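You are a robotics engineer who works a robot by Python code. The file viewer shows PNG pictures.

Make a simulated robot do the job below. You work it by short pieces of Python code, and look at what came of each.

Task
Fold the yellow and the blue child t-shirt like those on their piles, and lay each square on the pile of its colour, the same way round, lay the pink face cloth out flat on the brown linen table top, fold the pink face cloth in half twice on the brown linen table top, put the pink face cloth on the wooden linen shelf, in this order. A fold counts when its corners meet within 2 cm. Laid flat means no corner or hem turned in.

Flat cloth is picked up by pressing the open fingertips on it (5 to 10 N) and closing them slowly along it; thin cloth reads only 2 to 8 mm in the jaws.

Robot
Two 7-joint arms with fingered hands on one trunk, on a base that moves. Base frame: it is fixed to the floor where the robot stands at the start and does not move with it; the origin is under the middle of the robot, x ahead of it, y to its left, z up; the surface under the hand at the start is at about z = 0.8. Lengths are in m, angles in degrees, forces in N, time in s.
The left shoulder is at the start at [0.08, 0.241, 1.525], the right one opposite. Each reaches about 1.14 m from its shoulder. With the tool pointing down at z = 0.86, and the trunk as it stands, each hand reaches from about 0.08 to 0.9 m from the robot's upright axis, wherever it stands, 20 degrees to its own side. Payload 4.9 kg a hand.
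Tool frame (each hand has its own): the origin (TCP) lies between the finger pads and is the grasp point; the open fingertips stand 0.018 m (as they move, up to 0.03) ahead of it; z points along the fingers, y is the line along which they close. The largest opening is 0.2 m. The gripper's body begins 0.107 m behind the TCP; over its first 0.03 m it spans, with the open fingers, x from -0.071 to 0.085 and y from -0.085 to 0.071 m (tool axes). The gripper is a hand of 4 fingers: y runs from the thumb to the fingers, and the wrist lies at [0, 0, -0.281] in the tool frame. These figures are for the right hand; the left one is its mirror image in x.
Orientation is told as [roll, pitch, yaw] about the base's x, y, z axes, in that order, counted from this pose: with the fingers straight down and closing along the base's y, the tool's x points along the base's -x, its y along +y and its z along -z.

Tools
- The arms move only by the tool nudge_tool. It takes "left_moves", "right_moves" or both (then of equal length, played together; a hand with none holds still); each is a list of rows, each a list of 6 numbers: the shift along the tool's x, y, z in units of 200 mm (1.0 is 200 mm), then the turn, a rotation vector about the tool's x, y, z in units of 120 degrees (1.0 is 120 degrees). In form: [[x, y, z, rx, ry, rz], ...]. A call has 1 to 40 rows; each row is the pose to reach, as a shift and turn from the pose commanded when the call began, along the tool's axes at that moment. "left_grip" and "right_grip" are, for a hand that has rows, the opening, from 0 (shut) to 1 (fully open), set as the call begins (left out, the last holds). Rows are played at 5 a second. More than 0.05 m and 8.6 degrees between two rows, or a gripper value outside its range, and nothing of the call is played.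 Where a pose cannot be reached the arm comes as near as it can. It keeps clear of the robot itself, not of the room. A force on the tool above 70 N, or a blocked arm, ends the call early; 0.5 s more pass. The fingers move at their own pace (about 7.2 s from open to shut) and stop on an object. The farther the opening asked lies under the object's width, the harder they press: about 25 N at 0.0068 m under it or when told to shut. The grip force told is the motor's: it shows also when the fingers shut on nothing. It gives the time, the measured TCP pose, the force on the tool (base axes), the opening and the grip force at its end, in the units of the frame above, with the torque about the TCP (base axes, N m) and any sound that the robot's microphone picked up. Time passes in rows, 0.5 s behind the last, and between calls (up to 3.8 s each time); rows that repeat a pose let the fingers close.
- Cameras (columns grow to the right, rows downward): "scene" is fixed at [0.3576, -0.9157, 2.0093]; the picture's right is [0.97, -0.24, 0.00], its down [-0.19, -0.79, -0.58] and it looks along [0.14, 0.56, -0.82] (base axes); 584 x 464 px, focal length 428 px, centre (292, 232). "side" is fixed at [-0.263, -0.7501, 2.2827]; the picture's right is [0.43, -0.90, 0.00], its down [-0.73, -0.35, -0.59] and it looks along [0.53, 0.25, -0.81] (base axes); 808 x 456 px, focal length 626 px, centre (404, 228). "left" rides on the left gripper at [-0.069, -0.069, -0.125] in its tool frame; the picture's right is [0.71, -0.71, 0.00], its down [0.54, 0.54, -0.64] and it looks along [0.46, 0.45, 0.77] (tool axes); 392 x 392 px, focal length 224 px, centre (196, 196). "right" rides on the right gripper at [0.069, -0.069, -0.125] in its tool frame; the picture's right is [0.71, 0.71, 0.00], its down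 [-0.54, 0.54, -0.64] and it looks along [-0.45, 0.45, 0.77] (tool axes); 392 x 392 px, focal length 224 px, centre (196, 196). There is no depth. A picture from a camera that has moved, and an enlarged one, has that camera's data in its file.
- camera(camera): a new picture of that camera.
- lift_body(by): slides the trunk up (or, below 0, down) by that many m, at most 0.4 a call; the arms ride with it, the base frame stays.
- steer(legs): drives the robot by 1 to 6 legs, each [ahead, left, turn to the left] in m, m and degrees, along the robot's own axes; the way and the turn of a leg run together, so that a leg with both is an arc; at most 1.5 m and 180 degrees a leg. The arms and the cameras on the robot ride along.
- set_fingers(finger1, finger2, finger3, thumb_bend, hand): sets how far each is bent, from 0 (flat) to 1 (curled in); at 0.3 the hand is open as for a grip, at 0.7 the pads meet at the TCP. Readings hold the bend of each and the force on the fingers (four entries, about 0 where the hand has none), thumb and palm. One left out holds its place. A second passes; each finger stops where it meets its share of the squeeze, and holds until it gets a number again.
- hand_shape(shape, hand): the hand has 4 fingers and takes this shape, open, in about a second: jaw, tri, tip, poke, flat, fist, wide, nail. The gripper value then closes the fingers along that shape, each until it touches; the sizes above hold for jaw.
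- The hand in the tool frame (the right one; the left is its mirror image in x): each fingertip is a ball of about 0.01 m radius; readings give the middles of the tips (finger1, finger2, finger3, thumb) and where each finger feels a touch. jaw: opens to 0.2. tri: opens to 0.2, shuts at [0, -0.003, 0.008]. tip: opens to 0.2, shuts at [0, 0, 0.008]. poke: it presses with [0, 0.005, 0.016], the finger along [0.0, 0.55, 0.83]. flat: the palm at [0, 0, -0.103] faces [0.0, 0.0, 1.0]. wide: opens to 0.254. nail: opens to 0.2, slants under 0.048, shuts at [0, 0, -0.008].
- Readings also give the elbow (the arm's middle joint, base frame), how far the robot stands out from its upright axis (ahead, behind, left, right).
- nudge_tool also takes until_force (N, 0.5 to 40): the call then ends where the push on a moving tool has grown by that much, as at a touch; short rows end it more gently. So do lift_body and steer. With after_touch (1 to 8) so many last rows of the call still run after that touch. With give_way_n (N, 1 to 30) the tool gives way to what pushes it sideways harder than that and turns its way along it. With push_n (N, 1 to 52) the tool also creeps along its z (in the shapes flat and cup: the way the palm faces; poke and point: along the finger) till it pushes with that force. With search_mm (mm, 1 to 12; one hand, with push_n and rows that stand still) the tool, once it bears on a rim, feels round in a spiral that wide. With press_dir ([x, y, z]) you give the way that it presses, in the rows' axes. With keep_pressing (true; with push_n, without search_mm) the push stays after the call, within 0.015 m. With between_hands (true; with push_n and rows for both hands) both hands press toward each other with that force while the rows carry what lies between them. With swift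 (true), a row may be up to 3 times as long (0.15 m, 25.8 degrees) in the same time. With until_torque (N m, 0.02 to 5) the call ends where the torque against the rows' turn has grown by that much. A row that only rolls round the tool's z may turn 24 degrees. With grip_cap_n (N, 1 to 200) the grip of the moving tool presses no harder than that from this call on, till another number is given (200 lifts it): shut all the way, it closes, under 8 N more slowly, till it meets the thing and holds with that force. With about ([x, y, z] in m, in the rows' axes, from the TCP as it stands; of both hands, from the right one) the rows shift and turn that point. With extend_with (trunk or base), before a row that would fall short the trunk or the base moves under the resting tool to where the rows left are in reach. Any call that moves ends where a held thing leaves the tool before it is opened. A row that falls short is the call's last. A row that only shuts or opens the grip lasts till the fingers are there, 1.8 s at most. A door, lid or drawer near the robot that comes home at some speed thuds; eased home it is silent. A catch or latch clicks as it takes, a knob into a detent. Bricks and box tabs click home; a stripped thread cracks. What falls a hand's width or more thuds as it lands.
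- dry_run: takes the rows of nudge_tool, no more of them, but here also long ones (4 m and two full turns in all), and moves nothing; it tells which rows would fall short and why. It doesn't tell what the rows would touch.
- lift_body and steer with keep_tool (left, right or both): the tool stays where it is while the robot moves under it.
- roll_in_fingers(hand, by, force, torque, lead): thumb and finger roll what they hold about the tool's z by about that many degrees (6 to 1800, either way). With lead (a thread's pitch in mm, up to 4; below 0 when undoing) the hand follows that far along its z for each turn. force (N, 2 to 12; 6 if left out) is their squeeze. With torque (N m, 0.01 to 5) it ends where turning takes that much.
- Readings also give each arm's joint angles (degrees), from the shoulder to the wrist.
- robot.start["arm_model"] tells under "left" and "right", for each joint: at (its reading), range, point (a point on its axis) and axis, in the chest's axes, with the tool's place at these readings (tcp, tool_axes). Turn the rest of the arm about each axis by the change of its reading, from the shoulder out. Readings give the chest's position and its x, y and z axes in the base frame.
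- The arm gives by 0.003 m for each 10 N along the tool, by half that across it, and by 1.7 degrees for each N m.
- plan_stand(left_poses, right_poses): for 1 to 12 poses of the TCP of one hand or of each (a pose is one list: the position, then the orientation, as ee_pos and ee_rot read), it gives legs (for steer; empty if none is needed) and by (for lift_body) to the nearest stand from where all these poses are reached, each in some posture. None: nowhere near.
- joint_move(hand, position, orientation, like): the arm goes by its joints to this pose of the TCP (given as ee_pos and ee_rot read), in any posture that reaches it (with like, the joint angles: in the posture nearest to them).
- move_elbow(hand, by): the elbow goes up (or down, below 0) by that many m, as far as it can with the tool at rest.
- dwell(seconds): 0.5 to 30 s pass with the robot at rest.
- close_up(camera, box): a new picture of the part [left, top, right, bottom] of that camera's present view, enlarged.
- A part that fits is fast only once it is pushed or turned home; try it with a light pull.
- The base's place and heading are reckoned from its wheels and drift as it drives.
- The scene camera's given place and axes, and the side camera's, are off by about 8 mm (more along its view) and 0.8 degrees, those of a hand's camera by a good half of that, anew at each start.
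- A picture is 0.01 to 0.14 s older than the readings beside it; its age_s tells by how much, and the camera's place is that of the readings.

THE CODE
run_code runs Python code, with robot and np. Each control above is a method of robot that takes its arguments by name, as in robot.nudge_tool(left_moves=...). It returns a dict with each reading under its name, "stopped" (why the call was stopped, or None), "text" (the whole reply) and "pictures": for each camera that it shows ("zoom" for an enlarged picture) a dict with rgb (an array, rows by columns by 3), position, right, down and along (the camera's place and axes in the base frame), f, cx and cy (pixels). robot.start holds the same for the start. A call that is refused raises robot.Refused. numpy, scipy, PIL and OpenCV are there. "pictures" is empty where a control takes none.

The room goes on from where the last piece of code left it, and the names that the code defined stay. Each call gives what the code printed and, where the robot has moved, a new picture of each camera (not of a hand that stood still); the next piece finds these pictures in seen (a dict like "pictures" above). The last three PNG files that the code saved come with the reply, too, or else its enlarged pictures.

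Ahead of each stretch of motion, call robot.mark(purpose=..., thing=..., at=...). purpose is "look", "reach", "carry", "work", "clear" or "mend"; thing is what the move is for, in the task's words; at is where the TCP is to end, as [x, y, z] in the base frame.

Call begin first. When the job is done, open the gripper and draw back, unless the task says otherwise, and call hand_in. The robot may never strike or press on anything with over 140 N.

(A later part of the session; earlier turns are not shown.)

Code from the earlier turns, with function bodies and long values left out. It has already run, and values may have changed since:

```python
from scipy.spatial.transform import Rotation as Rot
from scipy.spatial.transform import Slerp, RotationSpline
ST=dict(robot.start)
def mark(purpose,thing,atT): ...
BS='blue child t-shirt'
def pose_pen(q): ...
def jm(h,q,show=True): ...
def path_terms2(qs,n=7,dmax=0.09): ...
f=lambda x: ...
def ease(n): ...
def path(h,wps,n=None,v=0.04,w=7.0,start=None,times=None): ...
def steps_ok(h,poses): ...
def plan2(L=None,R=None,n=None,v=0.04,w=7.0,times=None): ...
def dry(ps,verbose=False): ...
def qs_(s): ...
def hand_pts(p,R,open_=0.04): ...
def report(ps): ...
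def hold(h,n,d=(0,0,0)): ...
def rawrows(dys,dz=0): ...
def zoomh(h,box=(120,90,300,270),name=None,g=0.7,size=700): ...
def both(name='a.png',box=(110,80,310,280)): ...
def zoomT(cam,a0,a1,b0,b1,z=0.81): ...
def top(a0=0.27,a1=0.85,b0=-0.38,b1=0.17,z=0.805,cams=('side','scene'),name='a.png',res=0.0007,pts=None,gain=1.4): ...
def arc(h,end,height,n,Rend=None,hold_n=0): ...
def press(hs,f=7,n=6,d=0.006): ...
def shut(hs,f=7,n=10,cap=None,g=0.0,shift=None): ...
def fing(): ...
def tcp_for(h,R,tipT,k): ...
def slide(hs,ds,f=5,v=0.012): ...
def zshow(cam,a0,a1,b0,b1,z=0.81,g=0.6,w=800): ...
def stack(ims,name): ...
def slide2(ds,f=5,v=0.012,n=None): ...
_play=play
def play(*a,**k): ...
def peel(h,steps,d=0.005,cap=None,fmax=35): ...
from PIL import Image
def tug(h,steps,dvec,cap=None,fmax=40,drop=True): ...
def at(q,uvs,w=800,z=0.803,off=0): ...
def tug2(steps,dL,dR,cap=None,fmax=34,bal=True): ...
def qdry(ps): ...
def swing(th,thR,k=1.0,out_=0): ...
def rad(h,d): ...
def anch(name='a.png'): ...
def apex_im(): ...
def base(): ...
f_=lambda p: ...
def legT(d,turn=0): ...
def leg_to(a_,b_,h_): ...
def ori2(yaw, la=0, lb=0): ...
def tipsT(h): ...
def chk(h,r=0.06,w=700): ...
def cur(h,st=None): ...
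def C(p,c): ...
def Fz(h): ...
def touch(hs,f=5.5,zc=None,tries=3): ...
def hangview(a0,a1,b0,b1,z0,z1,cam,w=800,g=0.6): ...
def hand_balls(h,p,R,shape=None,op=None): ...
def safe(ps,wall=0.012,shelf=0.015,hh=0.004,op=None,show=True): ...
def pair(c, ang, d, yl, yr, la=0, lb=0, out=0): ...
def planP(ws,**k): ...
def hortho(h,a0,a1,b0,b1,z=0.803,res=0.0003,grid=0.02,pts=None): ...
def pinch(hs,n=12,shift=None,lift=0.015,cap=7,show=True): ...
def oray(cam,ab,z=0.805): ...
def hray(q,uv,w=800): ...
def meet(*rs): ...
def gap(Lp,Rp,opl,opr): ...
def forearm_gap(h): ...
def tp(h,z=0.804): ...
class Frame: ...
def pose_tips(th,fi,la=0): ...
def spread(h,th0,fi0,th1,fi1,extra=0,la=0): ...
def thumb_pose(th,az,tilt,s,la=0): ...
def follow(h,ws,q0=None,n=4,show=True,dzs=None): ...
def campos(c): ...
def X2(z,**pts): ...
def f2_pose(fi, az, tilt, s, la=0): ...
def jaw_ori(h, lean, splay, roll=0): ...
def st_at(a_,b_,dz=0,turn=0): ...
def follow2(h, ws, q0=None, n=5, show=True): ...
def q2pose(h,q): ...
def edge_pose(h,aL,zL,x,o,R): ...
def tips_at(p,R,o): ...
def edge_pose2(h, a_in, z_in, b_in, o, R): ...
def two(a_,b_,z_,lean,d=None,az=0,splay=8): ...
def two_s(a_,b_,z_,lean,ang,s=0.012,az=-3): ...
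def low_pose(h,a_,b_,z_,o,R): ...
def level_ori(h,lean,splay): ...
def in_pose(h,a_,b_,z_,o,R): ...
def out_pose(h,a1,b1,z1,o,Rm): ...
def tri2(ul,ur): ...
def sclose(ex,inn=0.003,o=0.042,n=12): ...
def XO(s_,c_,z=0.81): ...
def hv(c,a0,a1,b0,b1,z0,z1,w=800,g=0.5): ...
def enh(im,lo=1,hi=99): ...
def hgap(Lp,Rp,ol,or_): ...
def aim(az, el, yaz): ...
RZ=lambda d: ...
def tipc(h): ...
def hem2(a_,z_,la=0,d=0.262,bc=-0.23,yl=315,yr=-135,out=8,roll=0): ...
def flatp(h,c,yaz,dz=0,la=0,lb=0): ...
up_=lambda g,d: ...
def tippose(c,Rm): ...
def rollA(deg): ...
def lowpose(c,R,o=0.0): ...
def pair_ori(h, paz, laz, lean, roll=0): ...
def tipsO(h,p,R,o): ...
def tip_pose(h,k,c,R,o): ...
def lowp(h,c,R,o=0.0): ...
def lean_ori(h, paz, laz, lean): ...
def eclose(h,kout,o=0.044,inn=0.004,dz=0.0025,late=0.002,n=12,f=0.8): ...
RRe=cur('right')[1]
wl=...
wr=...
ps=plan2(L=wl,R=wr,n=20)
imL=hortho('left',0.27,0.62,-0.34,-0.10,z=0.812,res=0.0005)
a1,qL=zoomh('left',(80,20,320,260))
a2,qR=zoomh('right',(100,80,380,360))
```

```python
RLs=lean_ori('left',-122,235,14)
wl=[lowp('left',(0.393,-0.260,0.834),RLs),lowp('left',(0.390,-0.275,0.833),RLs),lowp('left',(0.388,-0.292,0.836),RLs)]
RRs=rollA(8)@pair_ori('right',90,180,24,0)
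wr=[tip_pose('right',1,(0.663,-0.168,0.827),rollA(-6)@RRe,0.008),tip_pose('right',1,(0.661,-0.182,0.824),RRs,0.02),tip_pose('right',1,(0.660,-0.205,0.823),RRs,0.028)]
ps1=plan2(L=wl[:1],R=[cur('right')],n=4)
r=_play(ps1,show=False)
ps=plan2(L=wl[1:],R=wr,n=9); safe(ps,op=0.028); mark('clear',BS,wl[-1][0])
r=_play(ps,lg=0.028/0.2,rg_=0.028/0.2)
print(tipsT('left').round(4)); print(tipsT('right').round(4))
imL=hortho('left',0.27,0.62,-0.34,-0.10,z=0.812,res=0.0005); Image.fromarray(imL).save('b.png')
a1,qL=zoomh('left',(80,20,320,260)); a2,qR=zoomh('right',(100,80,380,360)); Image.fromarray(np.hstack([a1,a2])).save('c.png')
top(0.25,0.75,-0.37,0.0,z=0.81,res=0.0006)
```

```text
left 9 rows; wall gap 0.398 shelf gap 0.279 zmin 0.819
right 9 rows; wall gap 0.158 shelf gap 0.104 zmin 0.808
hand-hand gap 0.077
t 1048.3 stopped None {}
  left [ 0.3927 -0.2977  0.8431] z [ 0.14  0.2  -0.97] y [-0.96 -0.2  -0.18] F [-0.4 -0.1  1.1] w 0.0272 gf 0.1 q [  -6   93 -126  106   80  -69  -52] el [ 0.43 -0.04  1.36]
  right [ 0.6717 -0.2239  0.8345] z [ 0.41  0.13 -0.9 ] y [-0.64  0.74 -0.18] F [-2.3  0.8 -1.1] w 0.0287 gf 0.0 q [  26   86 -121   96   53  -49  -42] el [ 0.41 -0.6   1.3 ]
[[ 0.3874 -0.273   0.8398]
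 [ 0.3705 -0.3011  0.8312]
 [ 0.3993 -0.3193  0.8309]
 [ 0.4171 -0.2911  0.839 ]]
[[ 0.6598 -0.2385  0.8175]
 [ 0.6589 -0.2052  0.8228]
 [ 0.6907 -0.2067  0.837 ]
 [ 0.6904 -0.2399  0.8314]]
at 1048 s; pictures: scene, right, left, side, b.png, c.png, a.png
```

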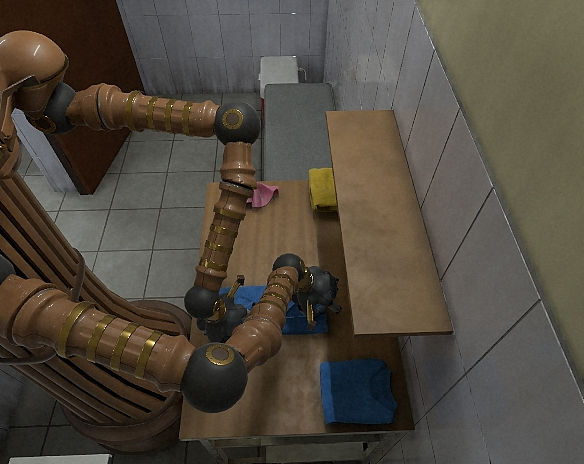

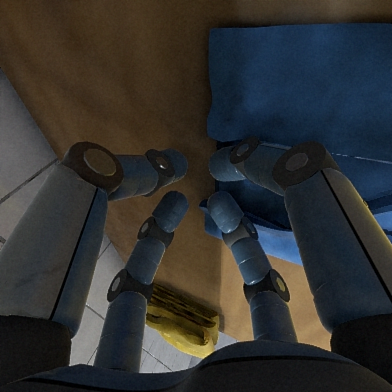

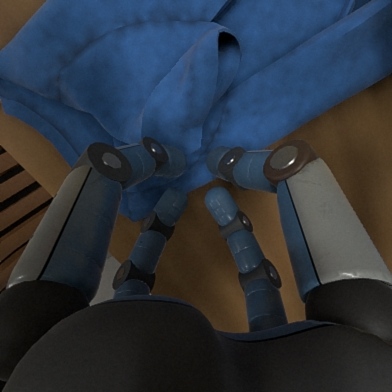

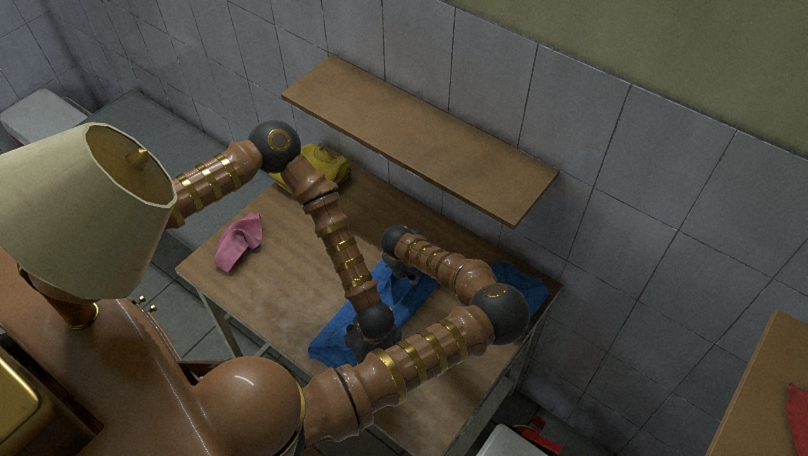

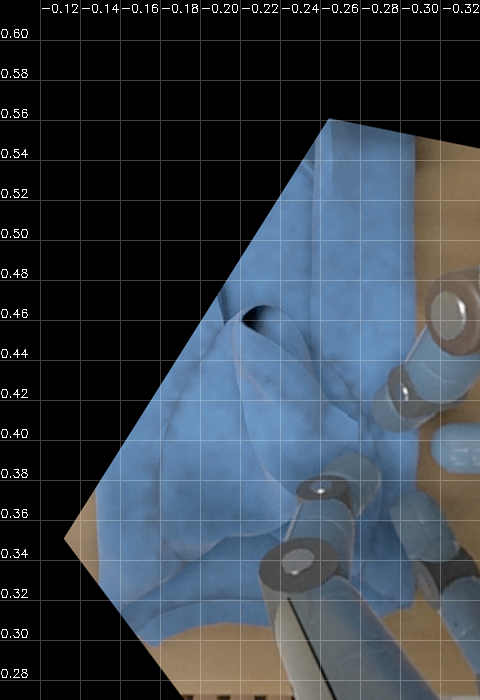

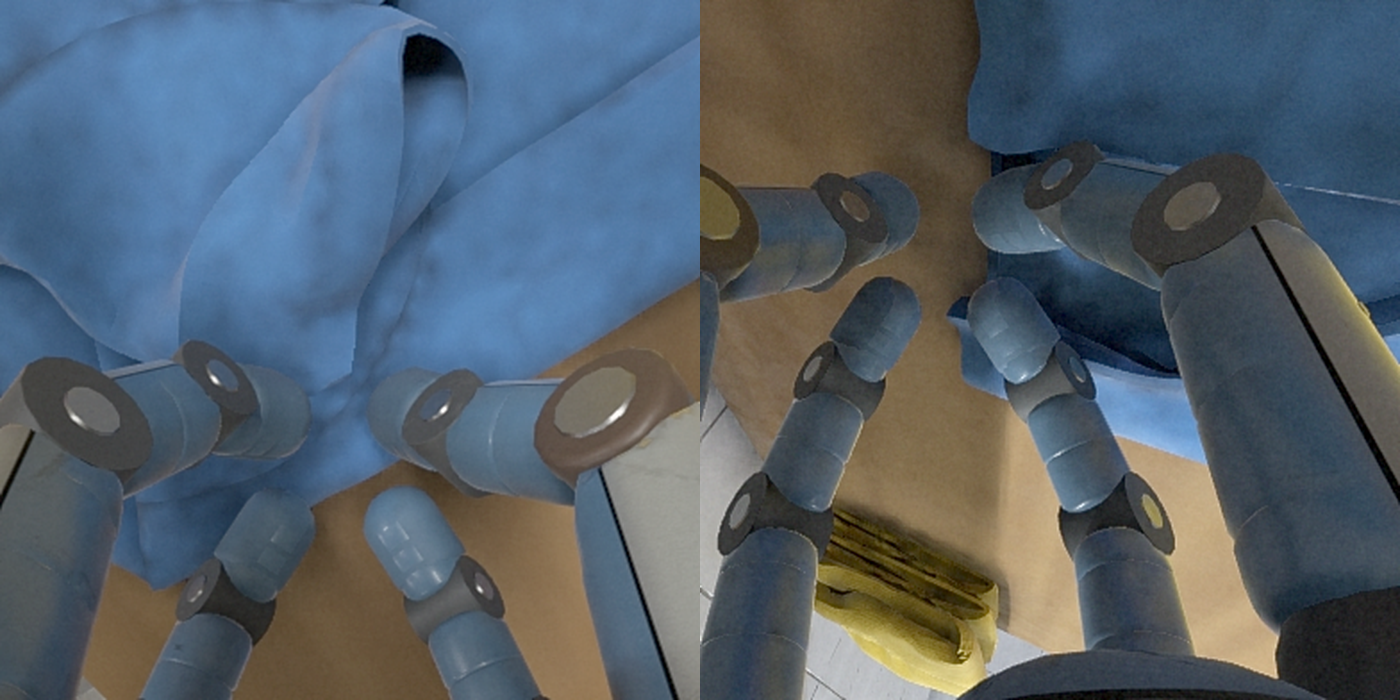

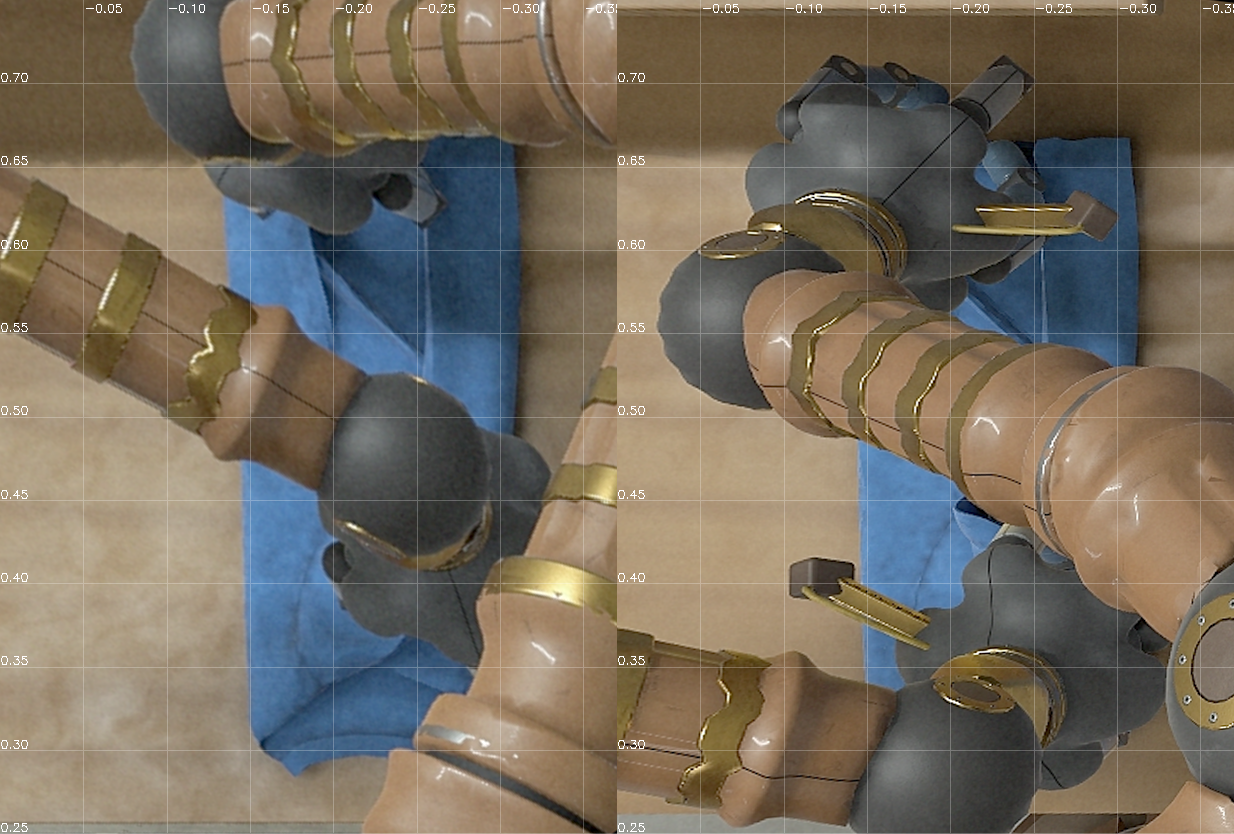

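```python
print(base(), ST['trunk travel left (down, up)'])
RPL=lean_ori('left',-90,90,18)   # pair f1->f2 along -b
print(tipsO('left',np.zeros(3),RPL,0.06).round(3))
RPL=lean_ori('left',-90,100,18)
for bb in [(base()[0],base()[1],0),(-0.06,-0.27,0)]:
    print('base',bb)
    wsL=[(np.array([0.37,-0.30,0.83]),RPL),(np.array([0.31,-0.56,0.83]),RPL),(np.array([0.45,-0.45,0.88]),lean_ori('left',-90,150,22)),
         out_pose('left',0.585,-0.39,0.812,0.042,jaw_ori('left',30,10,9)),out_pose('left',0.70,-0.39,0.87,0.042,jaw_ori('left',33,10,9)),out_pose('left',0.79,-0.39,0.848,0.042,jaw_ori('left',36,10,9)),out_pose('left',0.47,-0.39,0.812,0.042,jaw_ori('left',25,10,9))]
    follow2('left',[(w[0],w[1],bb) for w in wsL])
    wsR=[out_pose('right',0.645,-0.318,0.812,0.042,jaw_ori('right',30,10,9)),out_pose('right',0.585,-0.578,0.812,0.042,jaw_ori('right',30,10,9)),out_pose('right',0.79,-0.578,0.848,0.042,jaw_ori('right',36,10,9)),out_pose('right',0.47,-0.578,0.812,0.042,jaw_ori('right',25,10,9))]
    follow2('right',[(w[0],w[1],bb) for w in wsR])
```

```text
(np.float64(-0.091), np.float64(-0.202), -0.1) [-0.376, 0.464]
[[-0.028  0.024 -0.016]
 [-0.028 -0.029  0.001]
 [ 0.028 -0.029  0.001]
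 [ 0.028  0.024 -0.016]]
base (np.float64(-0.091), np.float64(-0.202), 0)
[ 0.37 -0.3   0.83] [  20.   82. -122.  118.   57.  -51.  -24.] el [0.42 0.15 1.28] err 0.000 fa gap 0.223 lim 3 25
[ 0.31 -0.56  0.83] [ -13.   76. -110.   93.   63.  -57.  -18.] el [ 0.4  -0.1   1.24] err 0.000 fa gap 0.231 lim 3 37
[ 0.45 -0.45  0.88] [  -3.   86. -114.  101.   56.  -64.  -17.] el [ 0.43 -0.03  1.31] err 0.000 fa gap 0.218 lim 3 32
[ 0.59 -0.41  0.83] [  -3.   85. -123.   87.   48.  -54.  -32.] el [ 0.43 -0.02  1.3 ] err 0.000 fa gap 0.185 lim 3 24
[ 0.71 -0.41  0.89] [  -3.   88. -121.   75.   57.  -48.  -46.] el [ 0.44 -0.02  1.32] err 0.000 fa gap 0.086 lim 3 26
[ 0.8  -0.41  0.87] [  -8.   83. -120.   54.   62.  -40.  -59.] el [ 0.42 -0.06  1.28] err 0.000 fa gap 0.047 lim 3 26
[ 0.48 -0.41  0.83] [  -2.   84. -121.  100.   47.  -62.  -24.] el [ 0.43 -0.01  1.29] err 0.000 fa gap 0.213 lim 3 25
[ 0.65 -0.29  0.83] [  32.   87. -126.  102.   40.  -43.  -47.] el [ 0.38 -0.66  1.31] err 0.000 fa gap 0.147 lim 3 21
[ 0.59 -0.55  0.83] [  57.   96. -136.  108.   34.  -24.  -55.] el [ 0.25 -0.81  1.37] err 0.000 fa gap 0.228 lim 3 10
[ 0.8  -0.55  0.87] [  35.  100. -147.   79.   55.   -5.  -59.] el [ 0.37 -0.68  1.4 ] err 0.000 fa gap 0.109 lim 3 0
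[ 0.48 -0.55  0.83] [  65.   97. -139.  122.   30.  -30.  -54.] el [ 0.2  -0.84  1.38] err 0.000 fa gap 0.304 lim 3 8
base (-0.06, -0.27, 0)
[ 0.37 -0.3   0.83] [  29.   83. -126.  127.   51.  -51.  -23.] el [0.43 0.15 1.28] err 0.000 fa gap 0.216 lim 4 20
[ 0.31 -0.56  0.83] [  -5.   74. -111.  106.   55.  -61.  -13.] el [ 0.44 -0.11  1.22] err 0.000 fa gap 0.189 lim 3 35
[ 0.45 -0.45  0.88] [   5.   84. -115.  113.   50.  -68.  -14.] el [ 0.47 -0.03  1.3 ] err 0.000 fa gap 0.182 lim 3 31
[ 0.59 -0.41  0.83] [   6.   85. -124.  100.   41.  -57.  -28.] el [ 0.47 -0.02  1.3 ] err 0.000 fa gap 0.168 lim 3 23
[ 0.71 -0.41  0.89] [   6.   90. -122.   88.   50.  -50.  -39.] el [ 0.47 -0.02  1.34] err 0.000 fa gap 0.086 lim 3 25
[ 0.8  -0.41  0.87] [   2.   86. -123.   71.   53.  -42.  -49.] el [ 0.47 -0.05  1.31] err 0.000 fa gap 0.041 lim 3 24
[ 0.48 -0.41  0.83] [   6.   84. -123.  112.   40.  -65.  -20.] el [ 0.47 -0.02  1.29] err 0.000 fa gap 0.180 lim 3 23
[ 0.65 -0.29  0.83] [  27.   85. -124.  104.   38.  -50.  -41.] el [ 0.43 -0.68  1.3 ] err 0.000 fa gap 0.143 lim 3 22
[ 0.59 -0.55  0.83] [  55.   93. -135.  116.   27.  -34.  -47.] el [ 0.3  -0.86  1.35] err 0.000 fa gap 0.228 lim 3 12
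[ 0.8  -0.55  0.87] [  38.   98. -138.   88.   43.  -17.  -52.] el [ 0.39 -0.76  1.39] err 0.000 fa gap 0.110 lim 3 9
[ 0.48 -0.55  0.83] [  61.   94. -139.  128.   23.  -40.  -45.] el [ 0.26 -0.89  1.36] err 0.000 fa gap 0.304 lim 3 8
at 1048 s; pictures: none, as the robot has not moved
```

```python
RJ=jaw_ori('right',30,10,11)
GR=out_pose('right',0.643,-0.320,0.8115,0.042,RJ); print(tipsO('right',*GR,0.042).round(4))
RPL=lean_ori('left',-90,90,16)
Tt=tipsO('left',np.zeros(3),RPL,0.042); PLs=(np.array([0.358,-0.283,0.819])-Tt[[0,3]].mean(0),RPL); print(tipsO('left',*PLs,0.042).round(4))
pl,Rl=cur('left'); pr,Rr=cur('right')
def mixR(Ra,Rb,t): return Slerp([0,1],Rot.from_matrix([Ra,Rb]))(t).as_matrix()
ps=plan2(L=[(pl+[-0.005,0,0.022],mixR(Rl,RPL,0.3)),up_(PLs,0.030)],R=[(pr+[-0.003,-0.012,0.026],mixR(Rr,RJ,0.3)),up_(GR,0.030)],v=0.02,w=5)
safe(ps,op=0.042); mark('reach',BS,GR[0])
r=_play(ps,lg=0.042/0.2,rg_=0.042/0.2)
imL=hortho('left',0.27,0.55,-0.36,-0.12,z=0.812,res=0.0005); imR=hortho('right',0.46,0.74,-0.36,-0.10,z=0.812,res=0.0005); Image.fromarray(np.hstack([imL,imR])).save('b.png')
top(0.25,0.75,-0.37,0.0,z=0.81,res=0.0006)
```

```text
[[ 0.643  -0.32    0.8115]
 [ 0.632  -0.2776  0.8138]
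 [ 0.6686 -0.2694  0.8366]
 [ 0.6795 -0.3118  0.8343]]
[[ 0.3361 -0.283   0.819 ]
 [ 0.3361 -0.3251  0.8311]
 [ 0.3799 -0.3251  0.8311]
 [ 0.3799 -0.283   0.819 ]]
left 11 rows; wall gap 0.400 shelf gap 0.261 zmin 0.826
right 11 rows; wall gap 0.157 shelf gap 0.100 zmin 0.812
hand-hand gap 0.077
t 1051.0 stopped None {}
  left [ 0.3581 -0.302   0.8634] z [ 0.01 -0.28 -0.96] y [-0.71 -0.68  0.19] F [-0.9 -0.3 -0.3] w 0.0406 gf 0.0 q [  16   86 -120  121   63  -52  -21] el [0.43 0.13 1.31]
  right [ 0.6524 -0.2962  0.8608] z [ 0.49  0.18 -0.85] y [-0.77  0.55 -0.33] F [-2.3 -0.7 -0.2] w 0.042 gf 0.1 q [  35   91 -126  108   40  -44  -48] el [ 0.37 -0.67  1.34]
at 1051 s; pictures: scene, right, left, side, b.png, a.png
```

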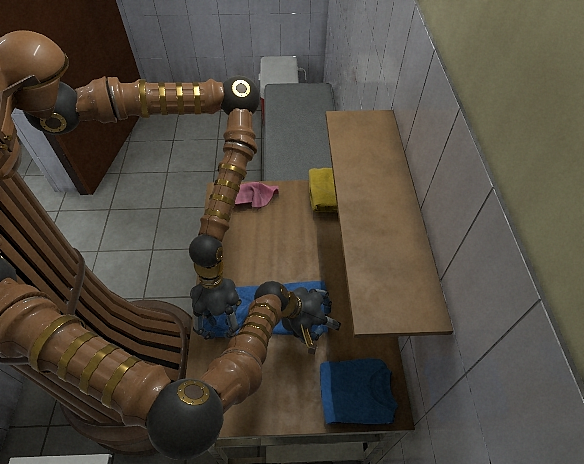

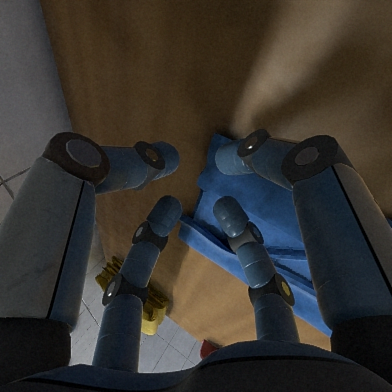

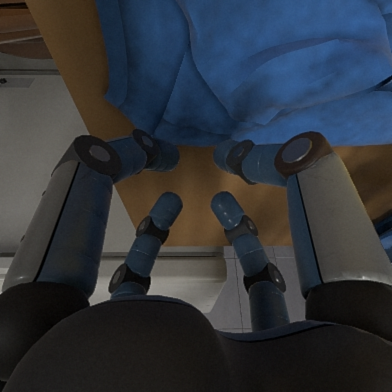

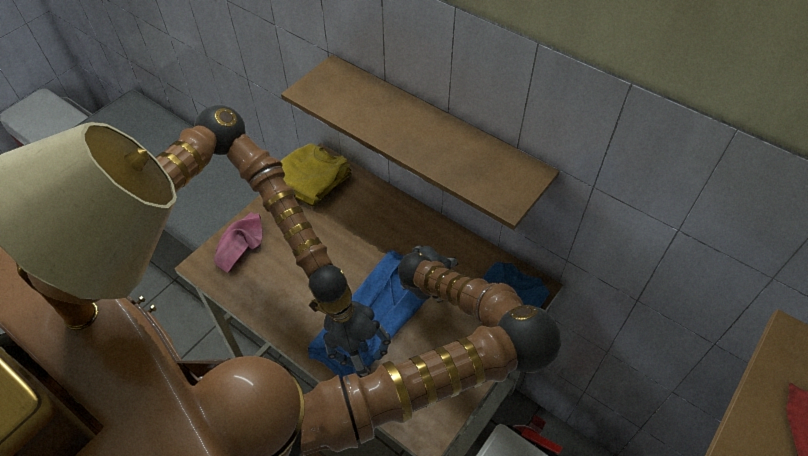

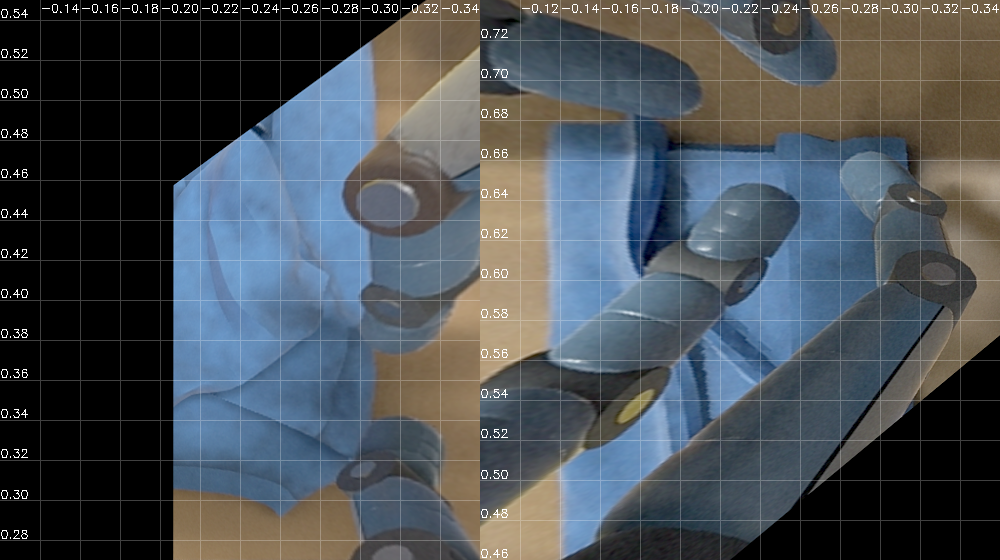

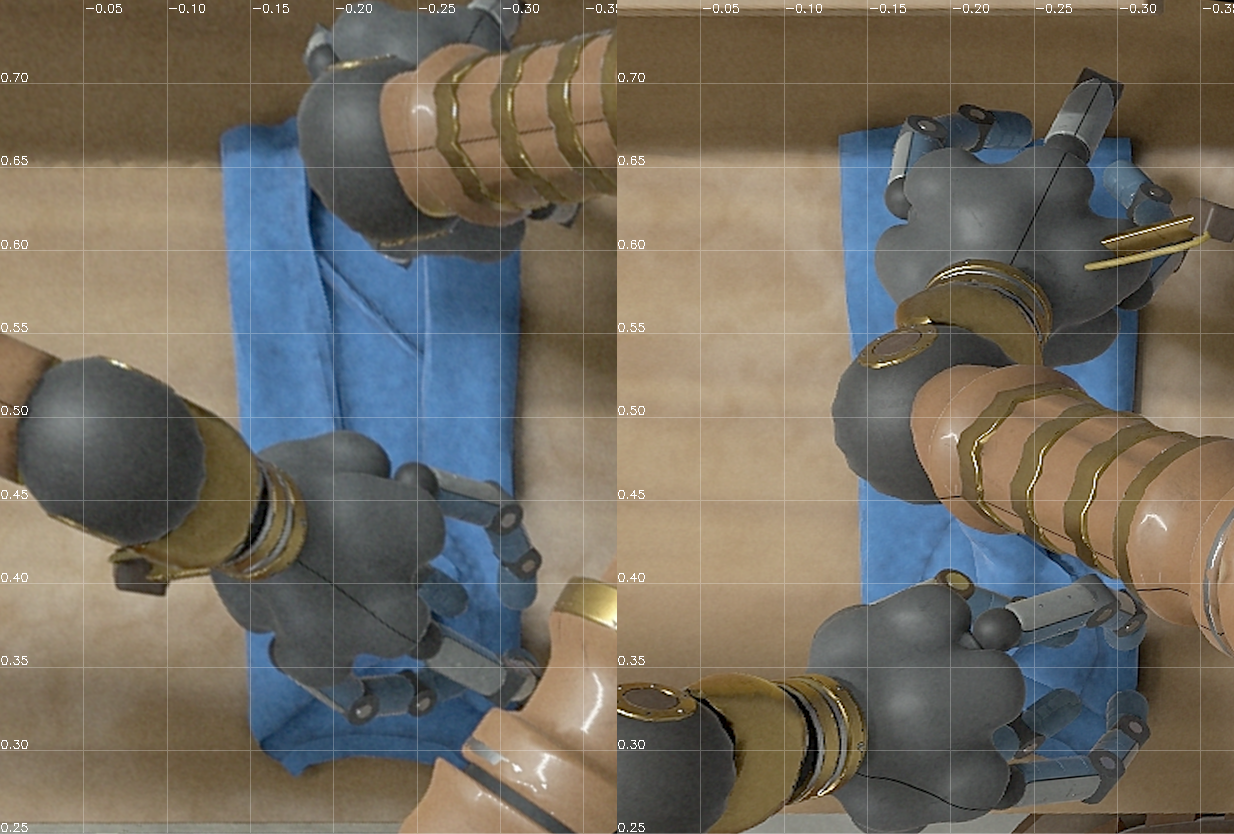

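```python
GR=out_pose('right',0.645,-0.3215,0.8122,0.042,RJ)
PLs=(np.array([0.360,-0.283,0.817])-Tt[[0,3]].mean(0),RPL)
ps=plan2(L=[PLs],R=[GR],n=5)
r=_play(ps)
print(tipsT('left').round(4)); print(tipsT('right').round(4)); print(Fz('left'),Fz('right'))
a1,qL=zoomh('left',(100,80,300,280)); a2,qR=zoomh('right',(100,80,300,280)); Image.fromarray(np.hstack([a1,a2])).save('c.png')
```

```text
t 1052.4 stopped None {}
  left [ 0.3601 -0.3017  0.8306] z [-0.01 -0.28 -0.96] y [-0.7  -0.68  0.2 ] F [-1.2 -0.5  0. ] w 0.0407 gf 0.1 q [  16   84 -122  117   62  -50  -23] el [0.43 0.13 1.29]
  right [ 0.6534 -0.2974  0.8317] z [ 0.49  0.17 -0.85] y [-0.77  0.55 -0.33] F [-3.7 -1.   0.9] w 0.0421 gf 0.1 q [  35   88 -127  105   37  -43  -47] el [ 0.37 -0.67  1.32]
[[ 0.3375 -0.2834  0.8176]
 [ 0.339  -0.3246  0.8297]
 [ 0.3818 -0.3245  0.829 ]
 [ 0.3825 -0.2832  0.8156]]
[[ 0.6446 -0.3209  0.8122]
 [ 0.634  -0.279   0.8151]
 [ 0.6695 -0.2697  0.8374]
 [ 0.6813 -0.3135  0.8351]]
0.0 0.9
at 1052 s; pictures: scene, right, left, side, c.png
```

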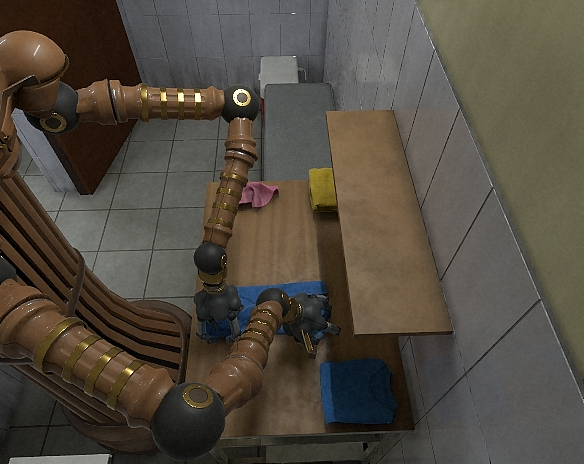

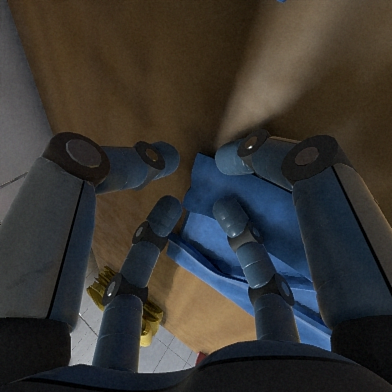

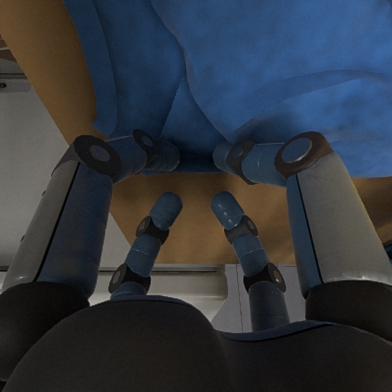

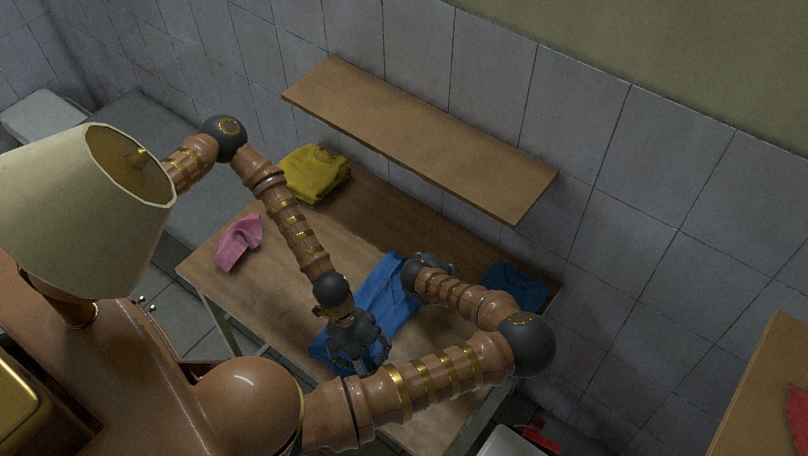

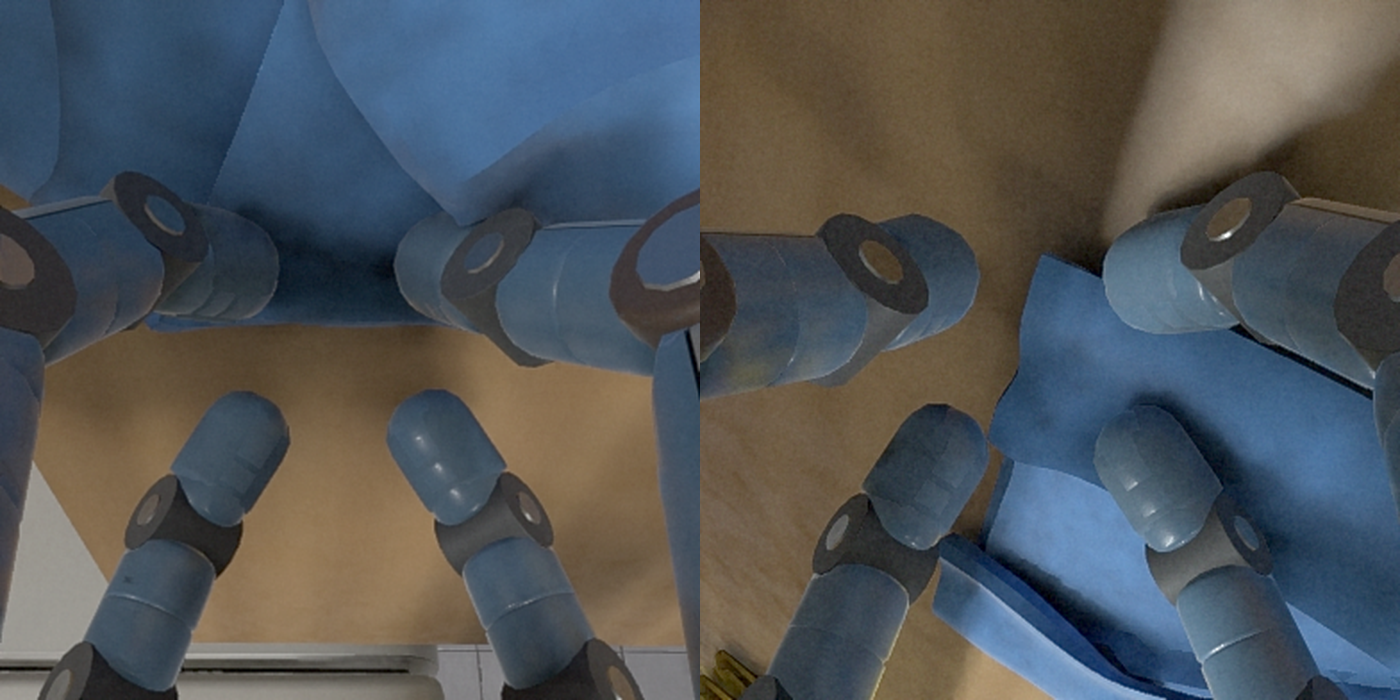

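```python
ps={'right':eclose('right',0,o=0.042,inn=0.002,dz=0.0025,late=0.002),'left':[(cur('left')[0]+np.array([0,0,-0.0028])*min(1,(k+1)/4),cur('left')[1]) for k in range(12)]}
mark('work',BS,ps['right'][-1][0])
r=_play(ps,rg_=0,grip_cap_n=8)
print(tipsT('left').round(4)); print(tipsT('right').round(4)); fing()
a2,qR=zoomh('right',(100,80,300,280),name='c.png')
print(leg_to(-0.125,-0.272,0))
```

```text
t 1055.0 stopped None {}
  left [ 0.3602 -0.3012  0.8283] z [-0.01 -0.28 -0.96] y [-0.7  -0.68  0.2 ] F [-1.4 -1.9  0.4] w 0.0422 gf 0.0 q [  16   83 -122  117   61  -50  -23] el [0.43 0.13 1.28]
  right [ 0.6436 -0.2975  0.8295] z [ 0.49  0.17 -0.85] y [-0.77  0.55 -0.33] F [-1.7 -0.6  0.7] w 0.0 gf 7.7 q [  36   87 -127  106   36  -44  -47] el [ 0.37 -0.67  1.31]
[[ 0.3376 -0.2829  0.8153]
 [ 0.339  -0.3241  0.8274]
 [ 0.3819 -0.324   0.8267]
 [ 0.3816 -0.2822  0.8146]]
[[ 0.6456 -0.3028  0.8145]
 [ 0.6426 -0.2899  0.8151]
 [ 0.654  -0.2887  0.8229]
 [ 0.6573 -0.3005  0.8227]]
  left ff [0.0, 0.0, 0.1, 0.1, 0.1, 0.0] tips [[-31, 1, 8], [0, 30, 7], [31, 0, 8], [0, -31, 8]]
  right ff [0.0, 0.0, 0.0, 0.0, 0.0, 0.1] tips [[10, 0, 13], [0, 10, 13], [-9, -1, 12], [0, -10, 12]]
[-0.03393890484535311, -0.07002965282793341, 0.1]
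at 1055 s; pictures: scene, right, side, c.png
```

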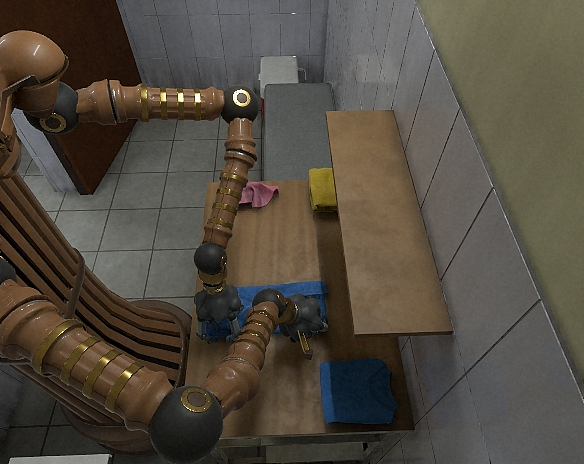

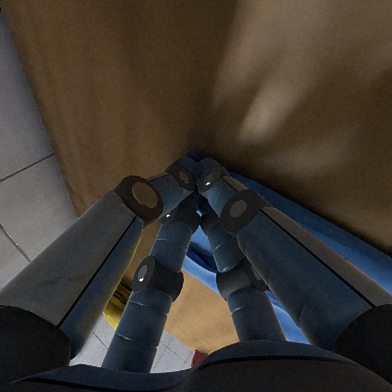

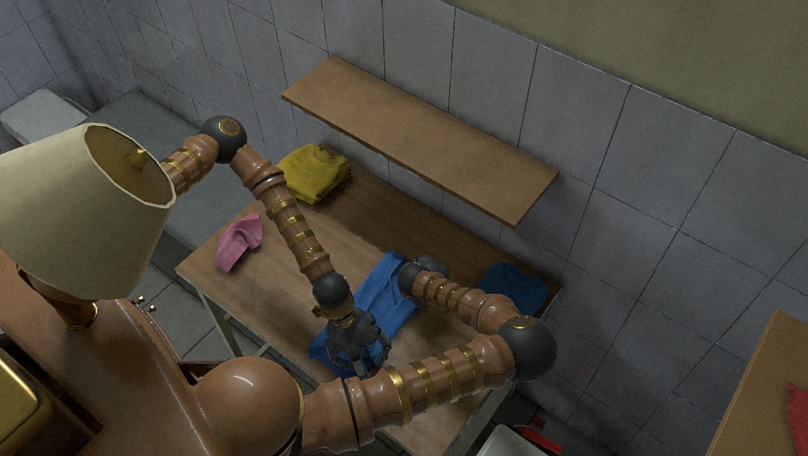

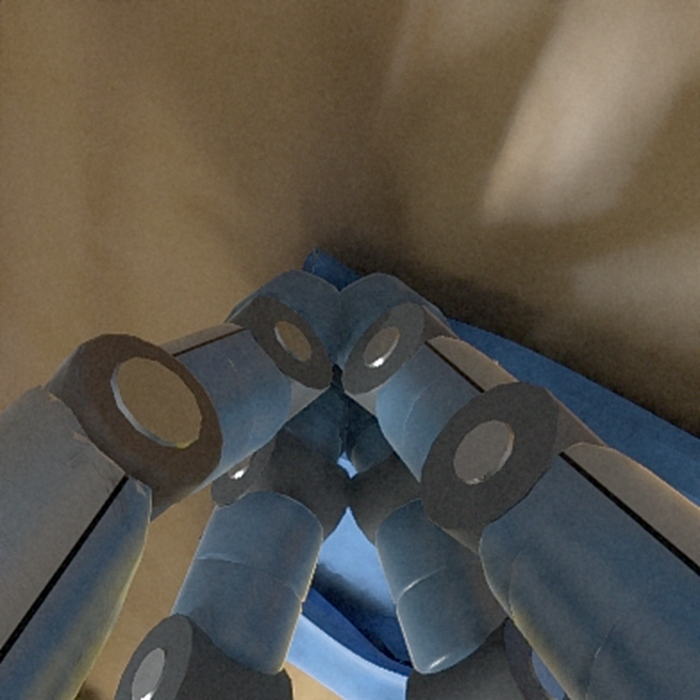

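```python
ps={'right':hold('right',4,(0,0,0.012)),'left':hold('left',4,(0,0,-0.0018))}
r=_play(ps)
print(tipsT('left').round(4)); print(tipsT('right').round(4)); fing()
a2,qR=zoomh('right',(100,80,340,320),name='c.png')
a1,q1=zshow('scene',0.56,0.72,-0.35,-0.12,z=0.82); Image.fromarray(a1).save('a.png')
```

```text
t 1056.1 stopped None {}
  left [ 0.3603 -0.3011  0.8278] z [-0.   -0.28 -0.96] y [-0.7  -0.68  0.2 ] F [-1.4 -0.3  2.9] w 0.0409 gf 0.1 q [  16   83 -122  117   61  -51  -23] el [0.43 0.13 1.28]
  right [ 0.6434 -0.2972  0.8408] z [ 0.49  0.17 -0.85] y [-0.77  0.55 -0.33] F [-1.8 -1.1 -2.1] w 0.0 gf 7.7 q [  36   88 -126  107   37  -44  -47] el [ 0.37 -0.68  1.32]
[[ 0.3385 -0.2826  0.8143]
 [ 0.3392 -0.3241  0.8269]
 [ 0.3821 -0.324   0.8262]
 [ 0.3815 -0.2834  0.8142]]
[[ 0.6451 -0.3031  0.8258]
 [ 0.6415 -0.288   0.8262]
 [ 0.6527 -0.2882  0.8339]
 [ 0.6572 -0.3001  0.834 ]]
  left ff [0.1, 0.1, 0.1, 0.1, 0.0, 0.0] tips [[-31, 0, 8], [0, 30, 7], [31, 0, 8], [0, -30, 8]]
  right ff [0.0, 0.1, 0.0, 0.1, 0.0, 0.0] tips [[10, 0, 13], [-1, 11, 13], [-8, 0, 12], [0, -10, 12]]
at 1056 s; pictures: scene, right, side, c.png, a.png
```

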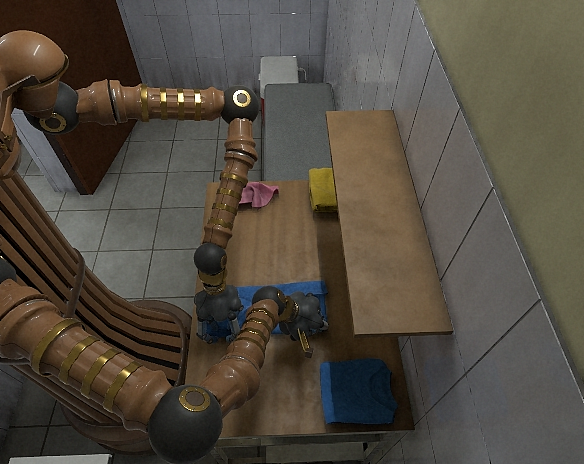

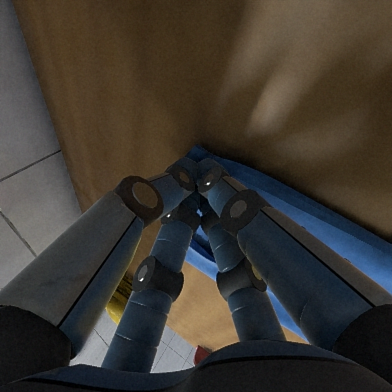

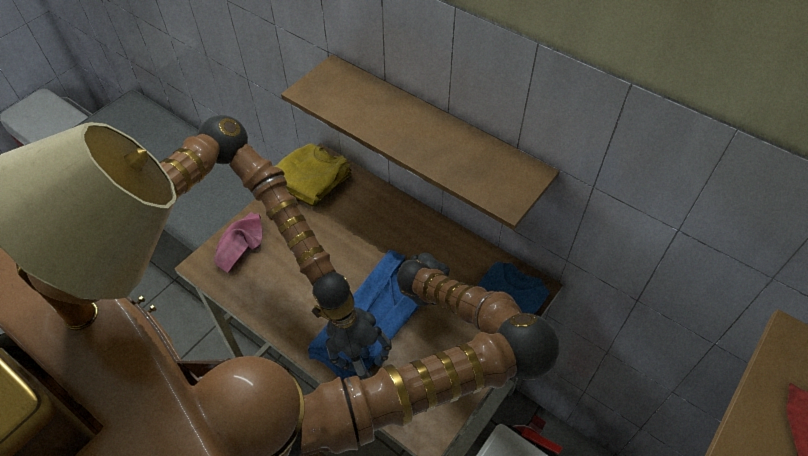

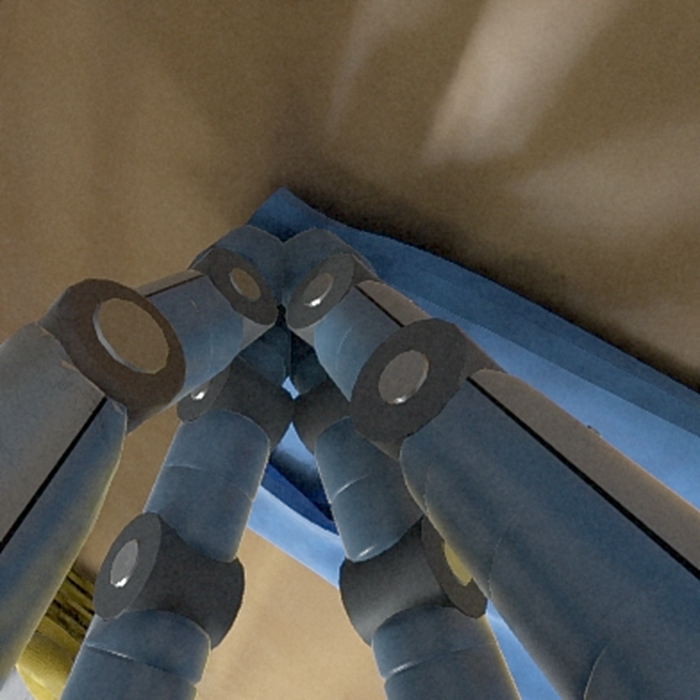

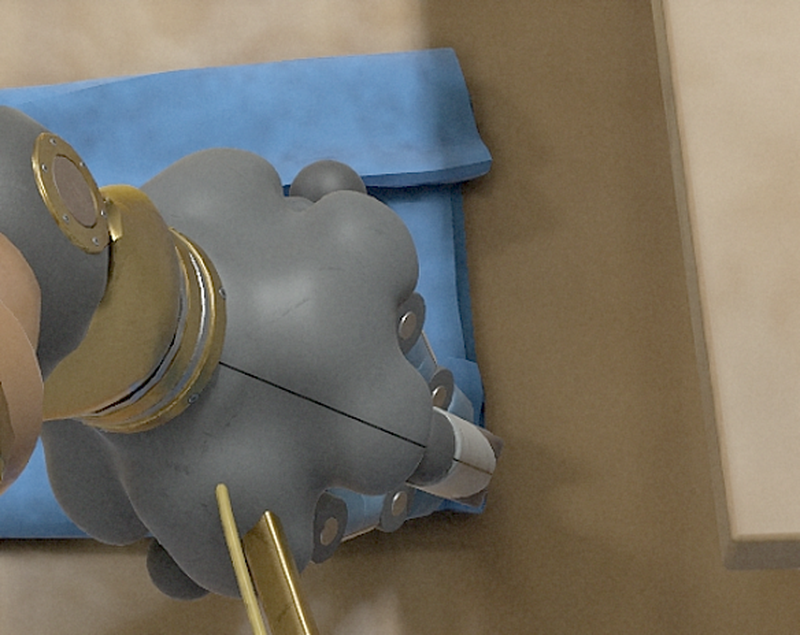

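```python
p,Rm=cur('right')
ps={'right':hold('right',4,(-0.002,0.006,-0.0128))}
r=_play(ps)
print(tipsT('left').round(4)); print(tipsT('right').round(4))
```

```text
t 1059.7 stopped None {}
  left [ 0.36   -0.3014  0.8277] z [-0.   -0.28 -0.96] y [-0.7  -0.68  0.2 ] F [-1.5 -1.   3.5] w 0.0418 gf 0.1 q [  16   83 -122  117   61  -50  -23] el [0.43 0.13 1.28]
  right [ 0.642  -0.2921  0.8294] z [ 0.49  0.17 -0.85] y [-0.76  0.55 -0.33] F [-3.  -2.   4.8] w 0.0 gf 8.0 q [  35   87 -127  106   36  -45  -46] el [ 0.37 -0.67  1.31]
[[ 0.3379 -0.2823  0.8139]
 [ 0.3389 -0.3243  0.8267]
 [ 0.3818 -0.3242  0.8261]
 [ 0.3816 -0.2829  0.8137]]
[[ 0.6449 -0.2968  0.8149]
 [ 0.6401 -0.2828  0.8148]
 [ 0.6519 -0.2816  0.8226]
 [ 0.6554 -0.2947  0.8223]]
at 1060 s; pictures: scene, right, side
```

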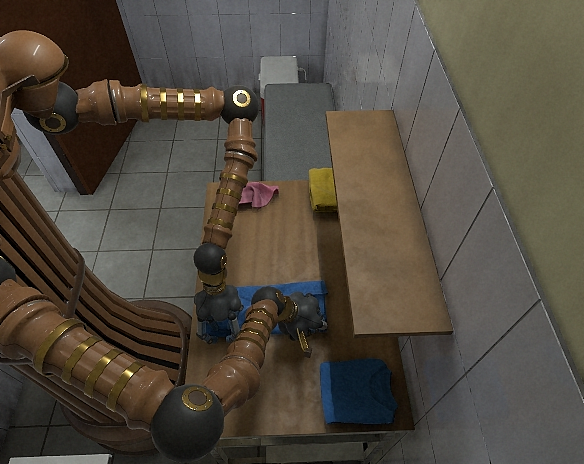

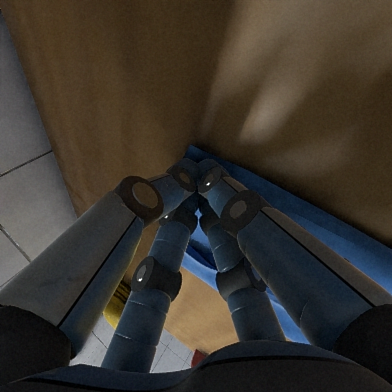

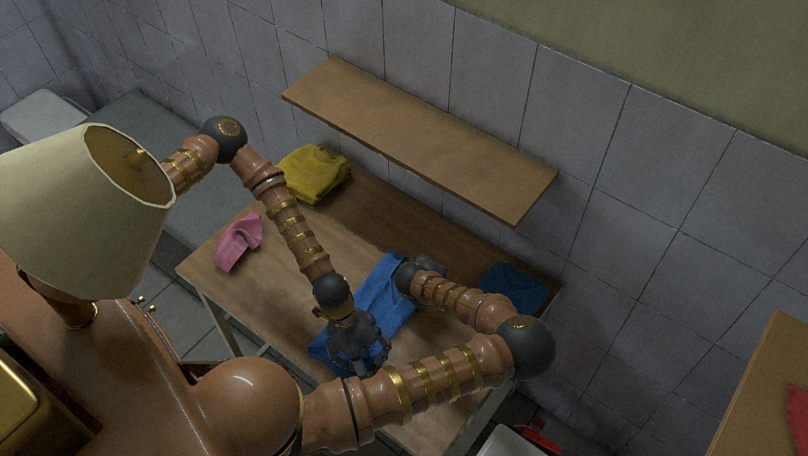

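```python
def shift2(ds,n):
    ps={}
    for h in('left','right'):
        p,Rm=cur(h); ps[h]=path(h,[(p+np.array(d,float),Rm) for d in ds],n=n)
    return ps
ps=shift2([(-0.040,-0.035,0.0003),(-0.058,-0.085,0.0003)],9)
mark('carry',BS,cur('right')[0]+np.array([-0.058,-0.26,0]))
r=_play(ps)
top(0.20,0.75,-0.55,-0.10,z=0.81,res=0.0007)
```

```text
t 1061.9 stopped None {}
  left [ 0.3008 -0.3853  0.8279] z [-0.   -0.27 -0.96] y [-0.7  -0.68  0.2 ] F [-1.5  1.8  2.4] w 0.0415 gf 0.0 q [   5   79 -118  115   58  -56  -14] el [0.43 0.04 1.25]
  right [ 0.5837 -0.3766  0.8297] z [ 0.49  0.17 -0.85] y [-0.76  0.55 -0.33] F [-1.   0.6  2. ] w 0.0 gf 8.2 q [  47   89 -131  116   28  -43  -45] el [ 0.32 -0.75  1.32]
at 1062 s; pictures: scene, right, left, side, a.png
```

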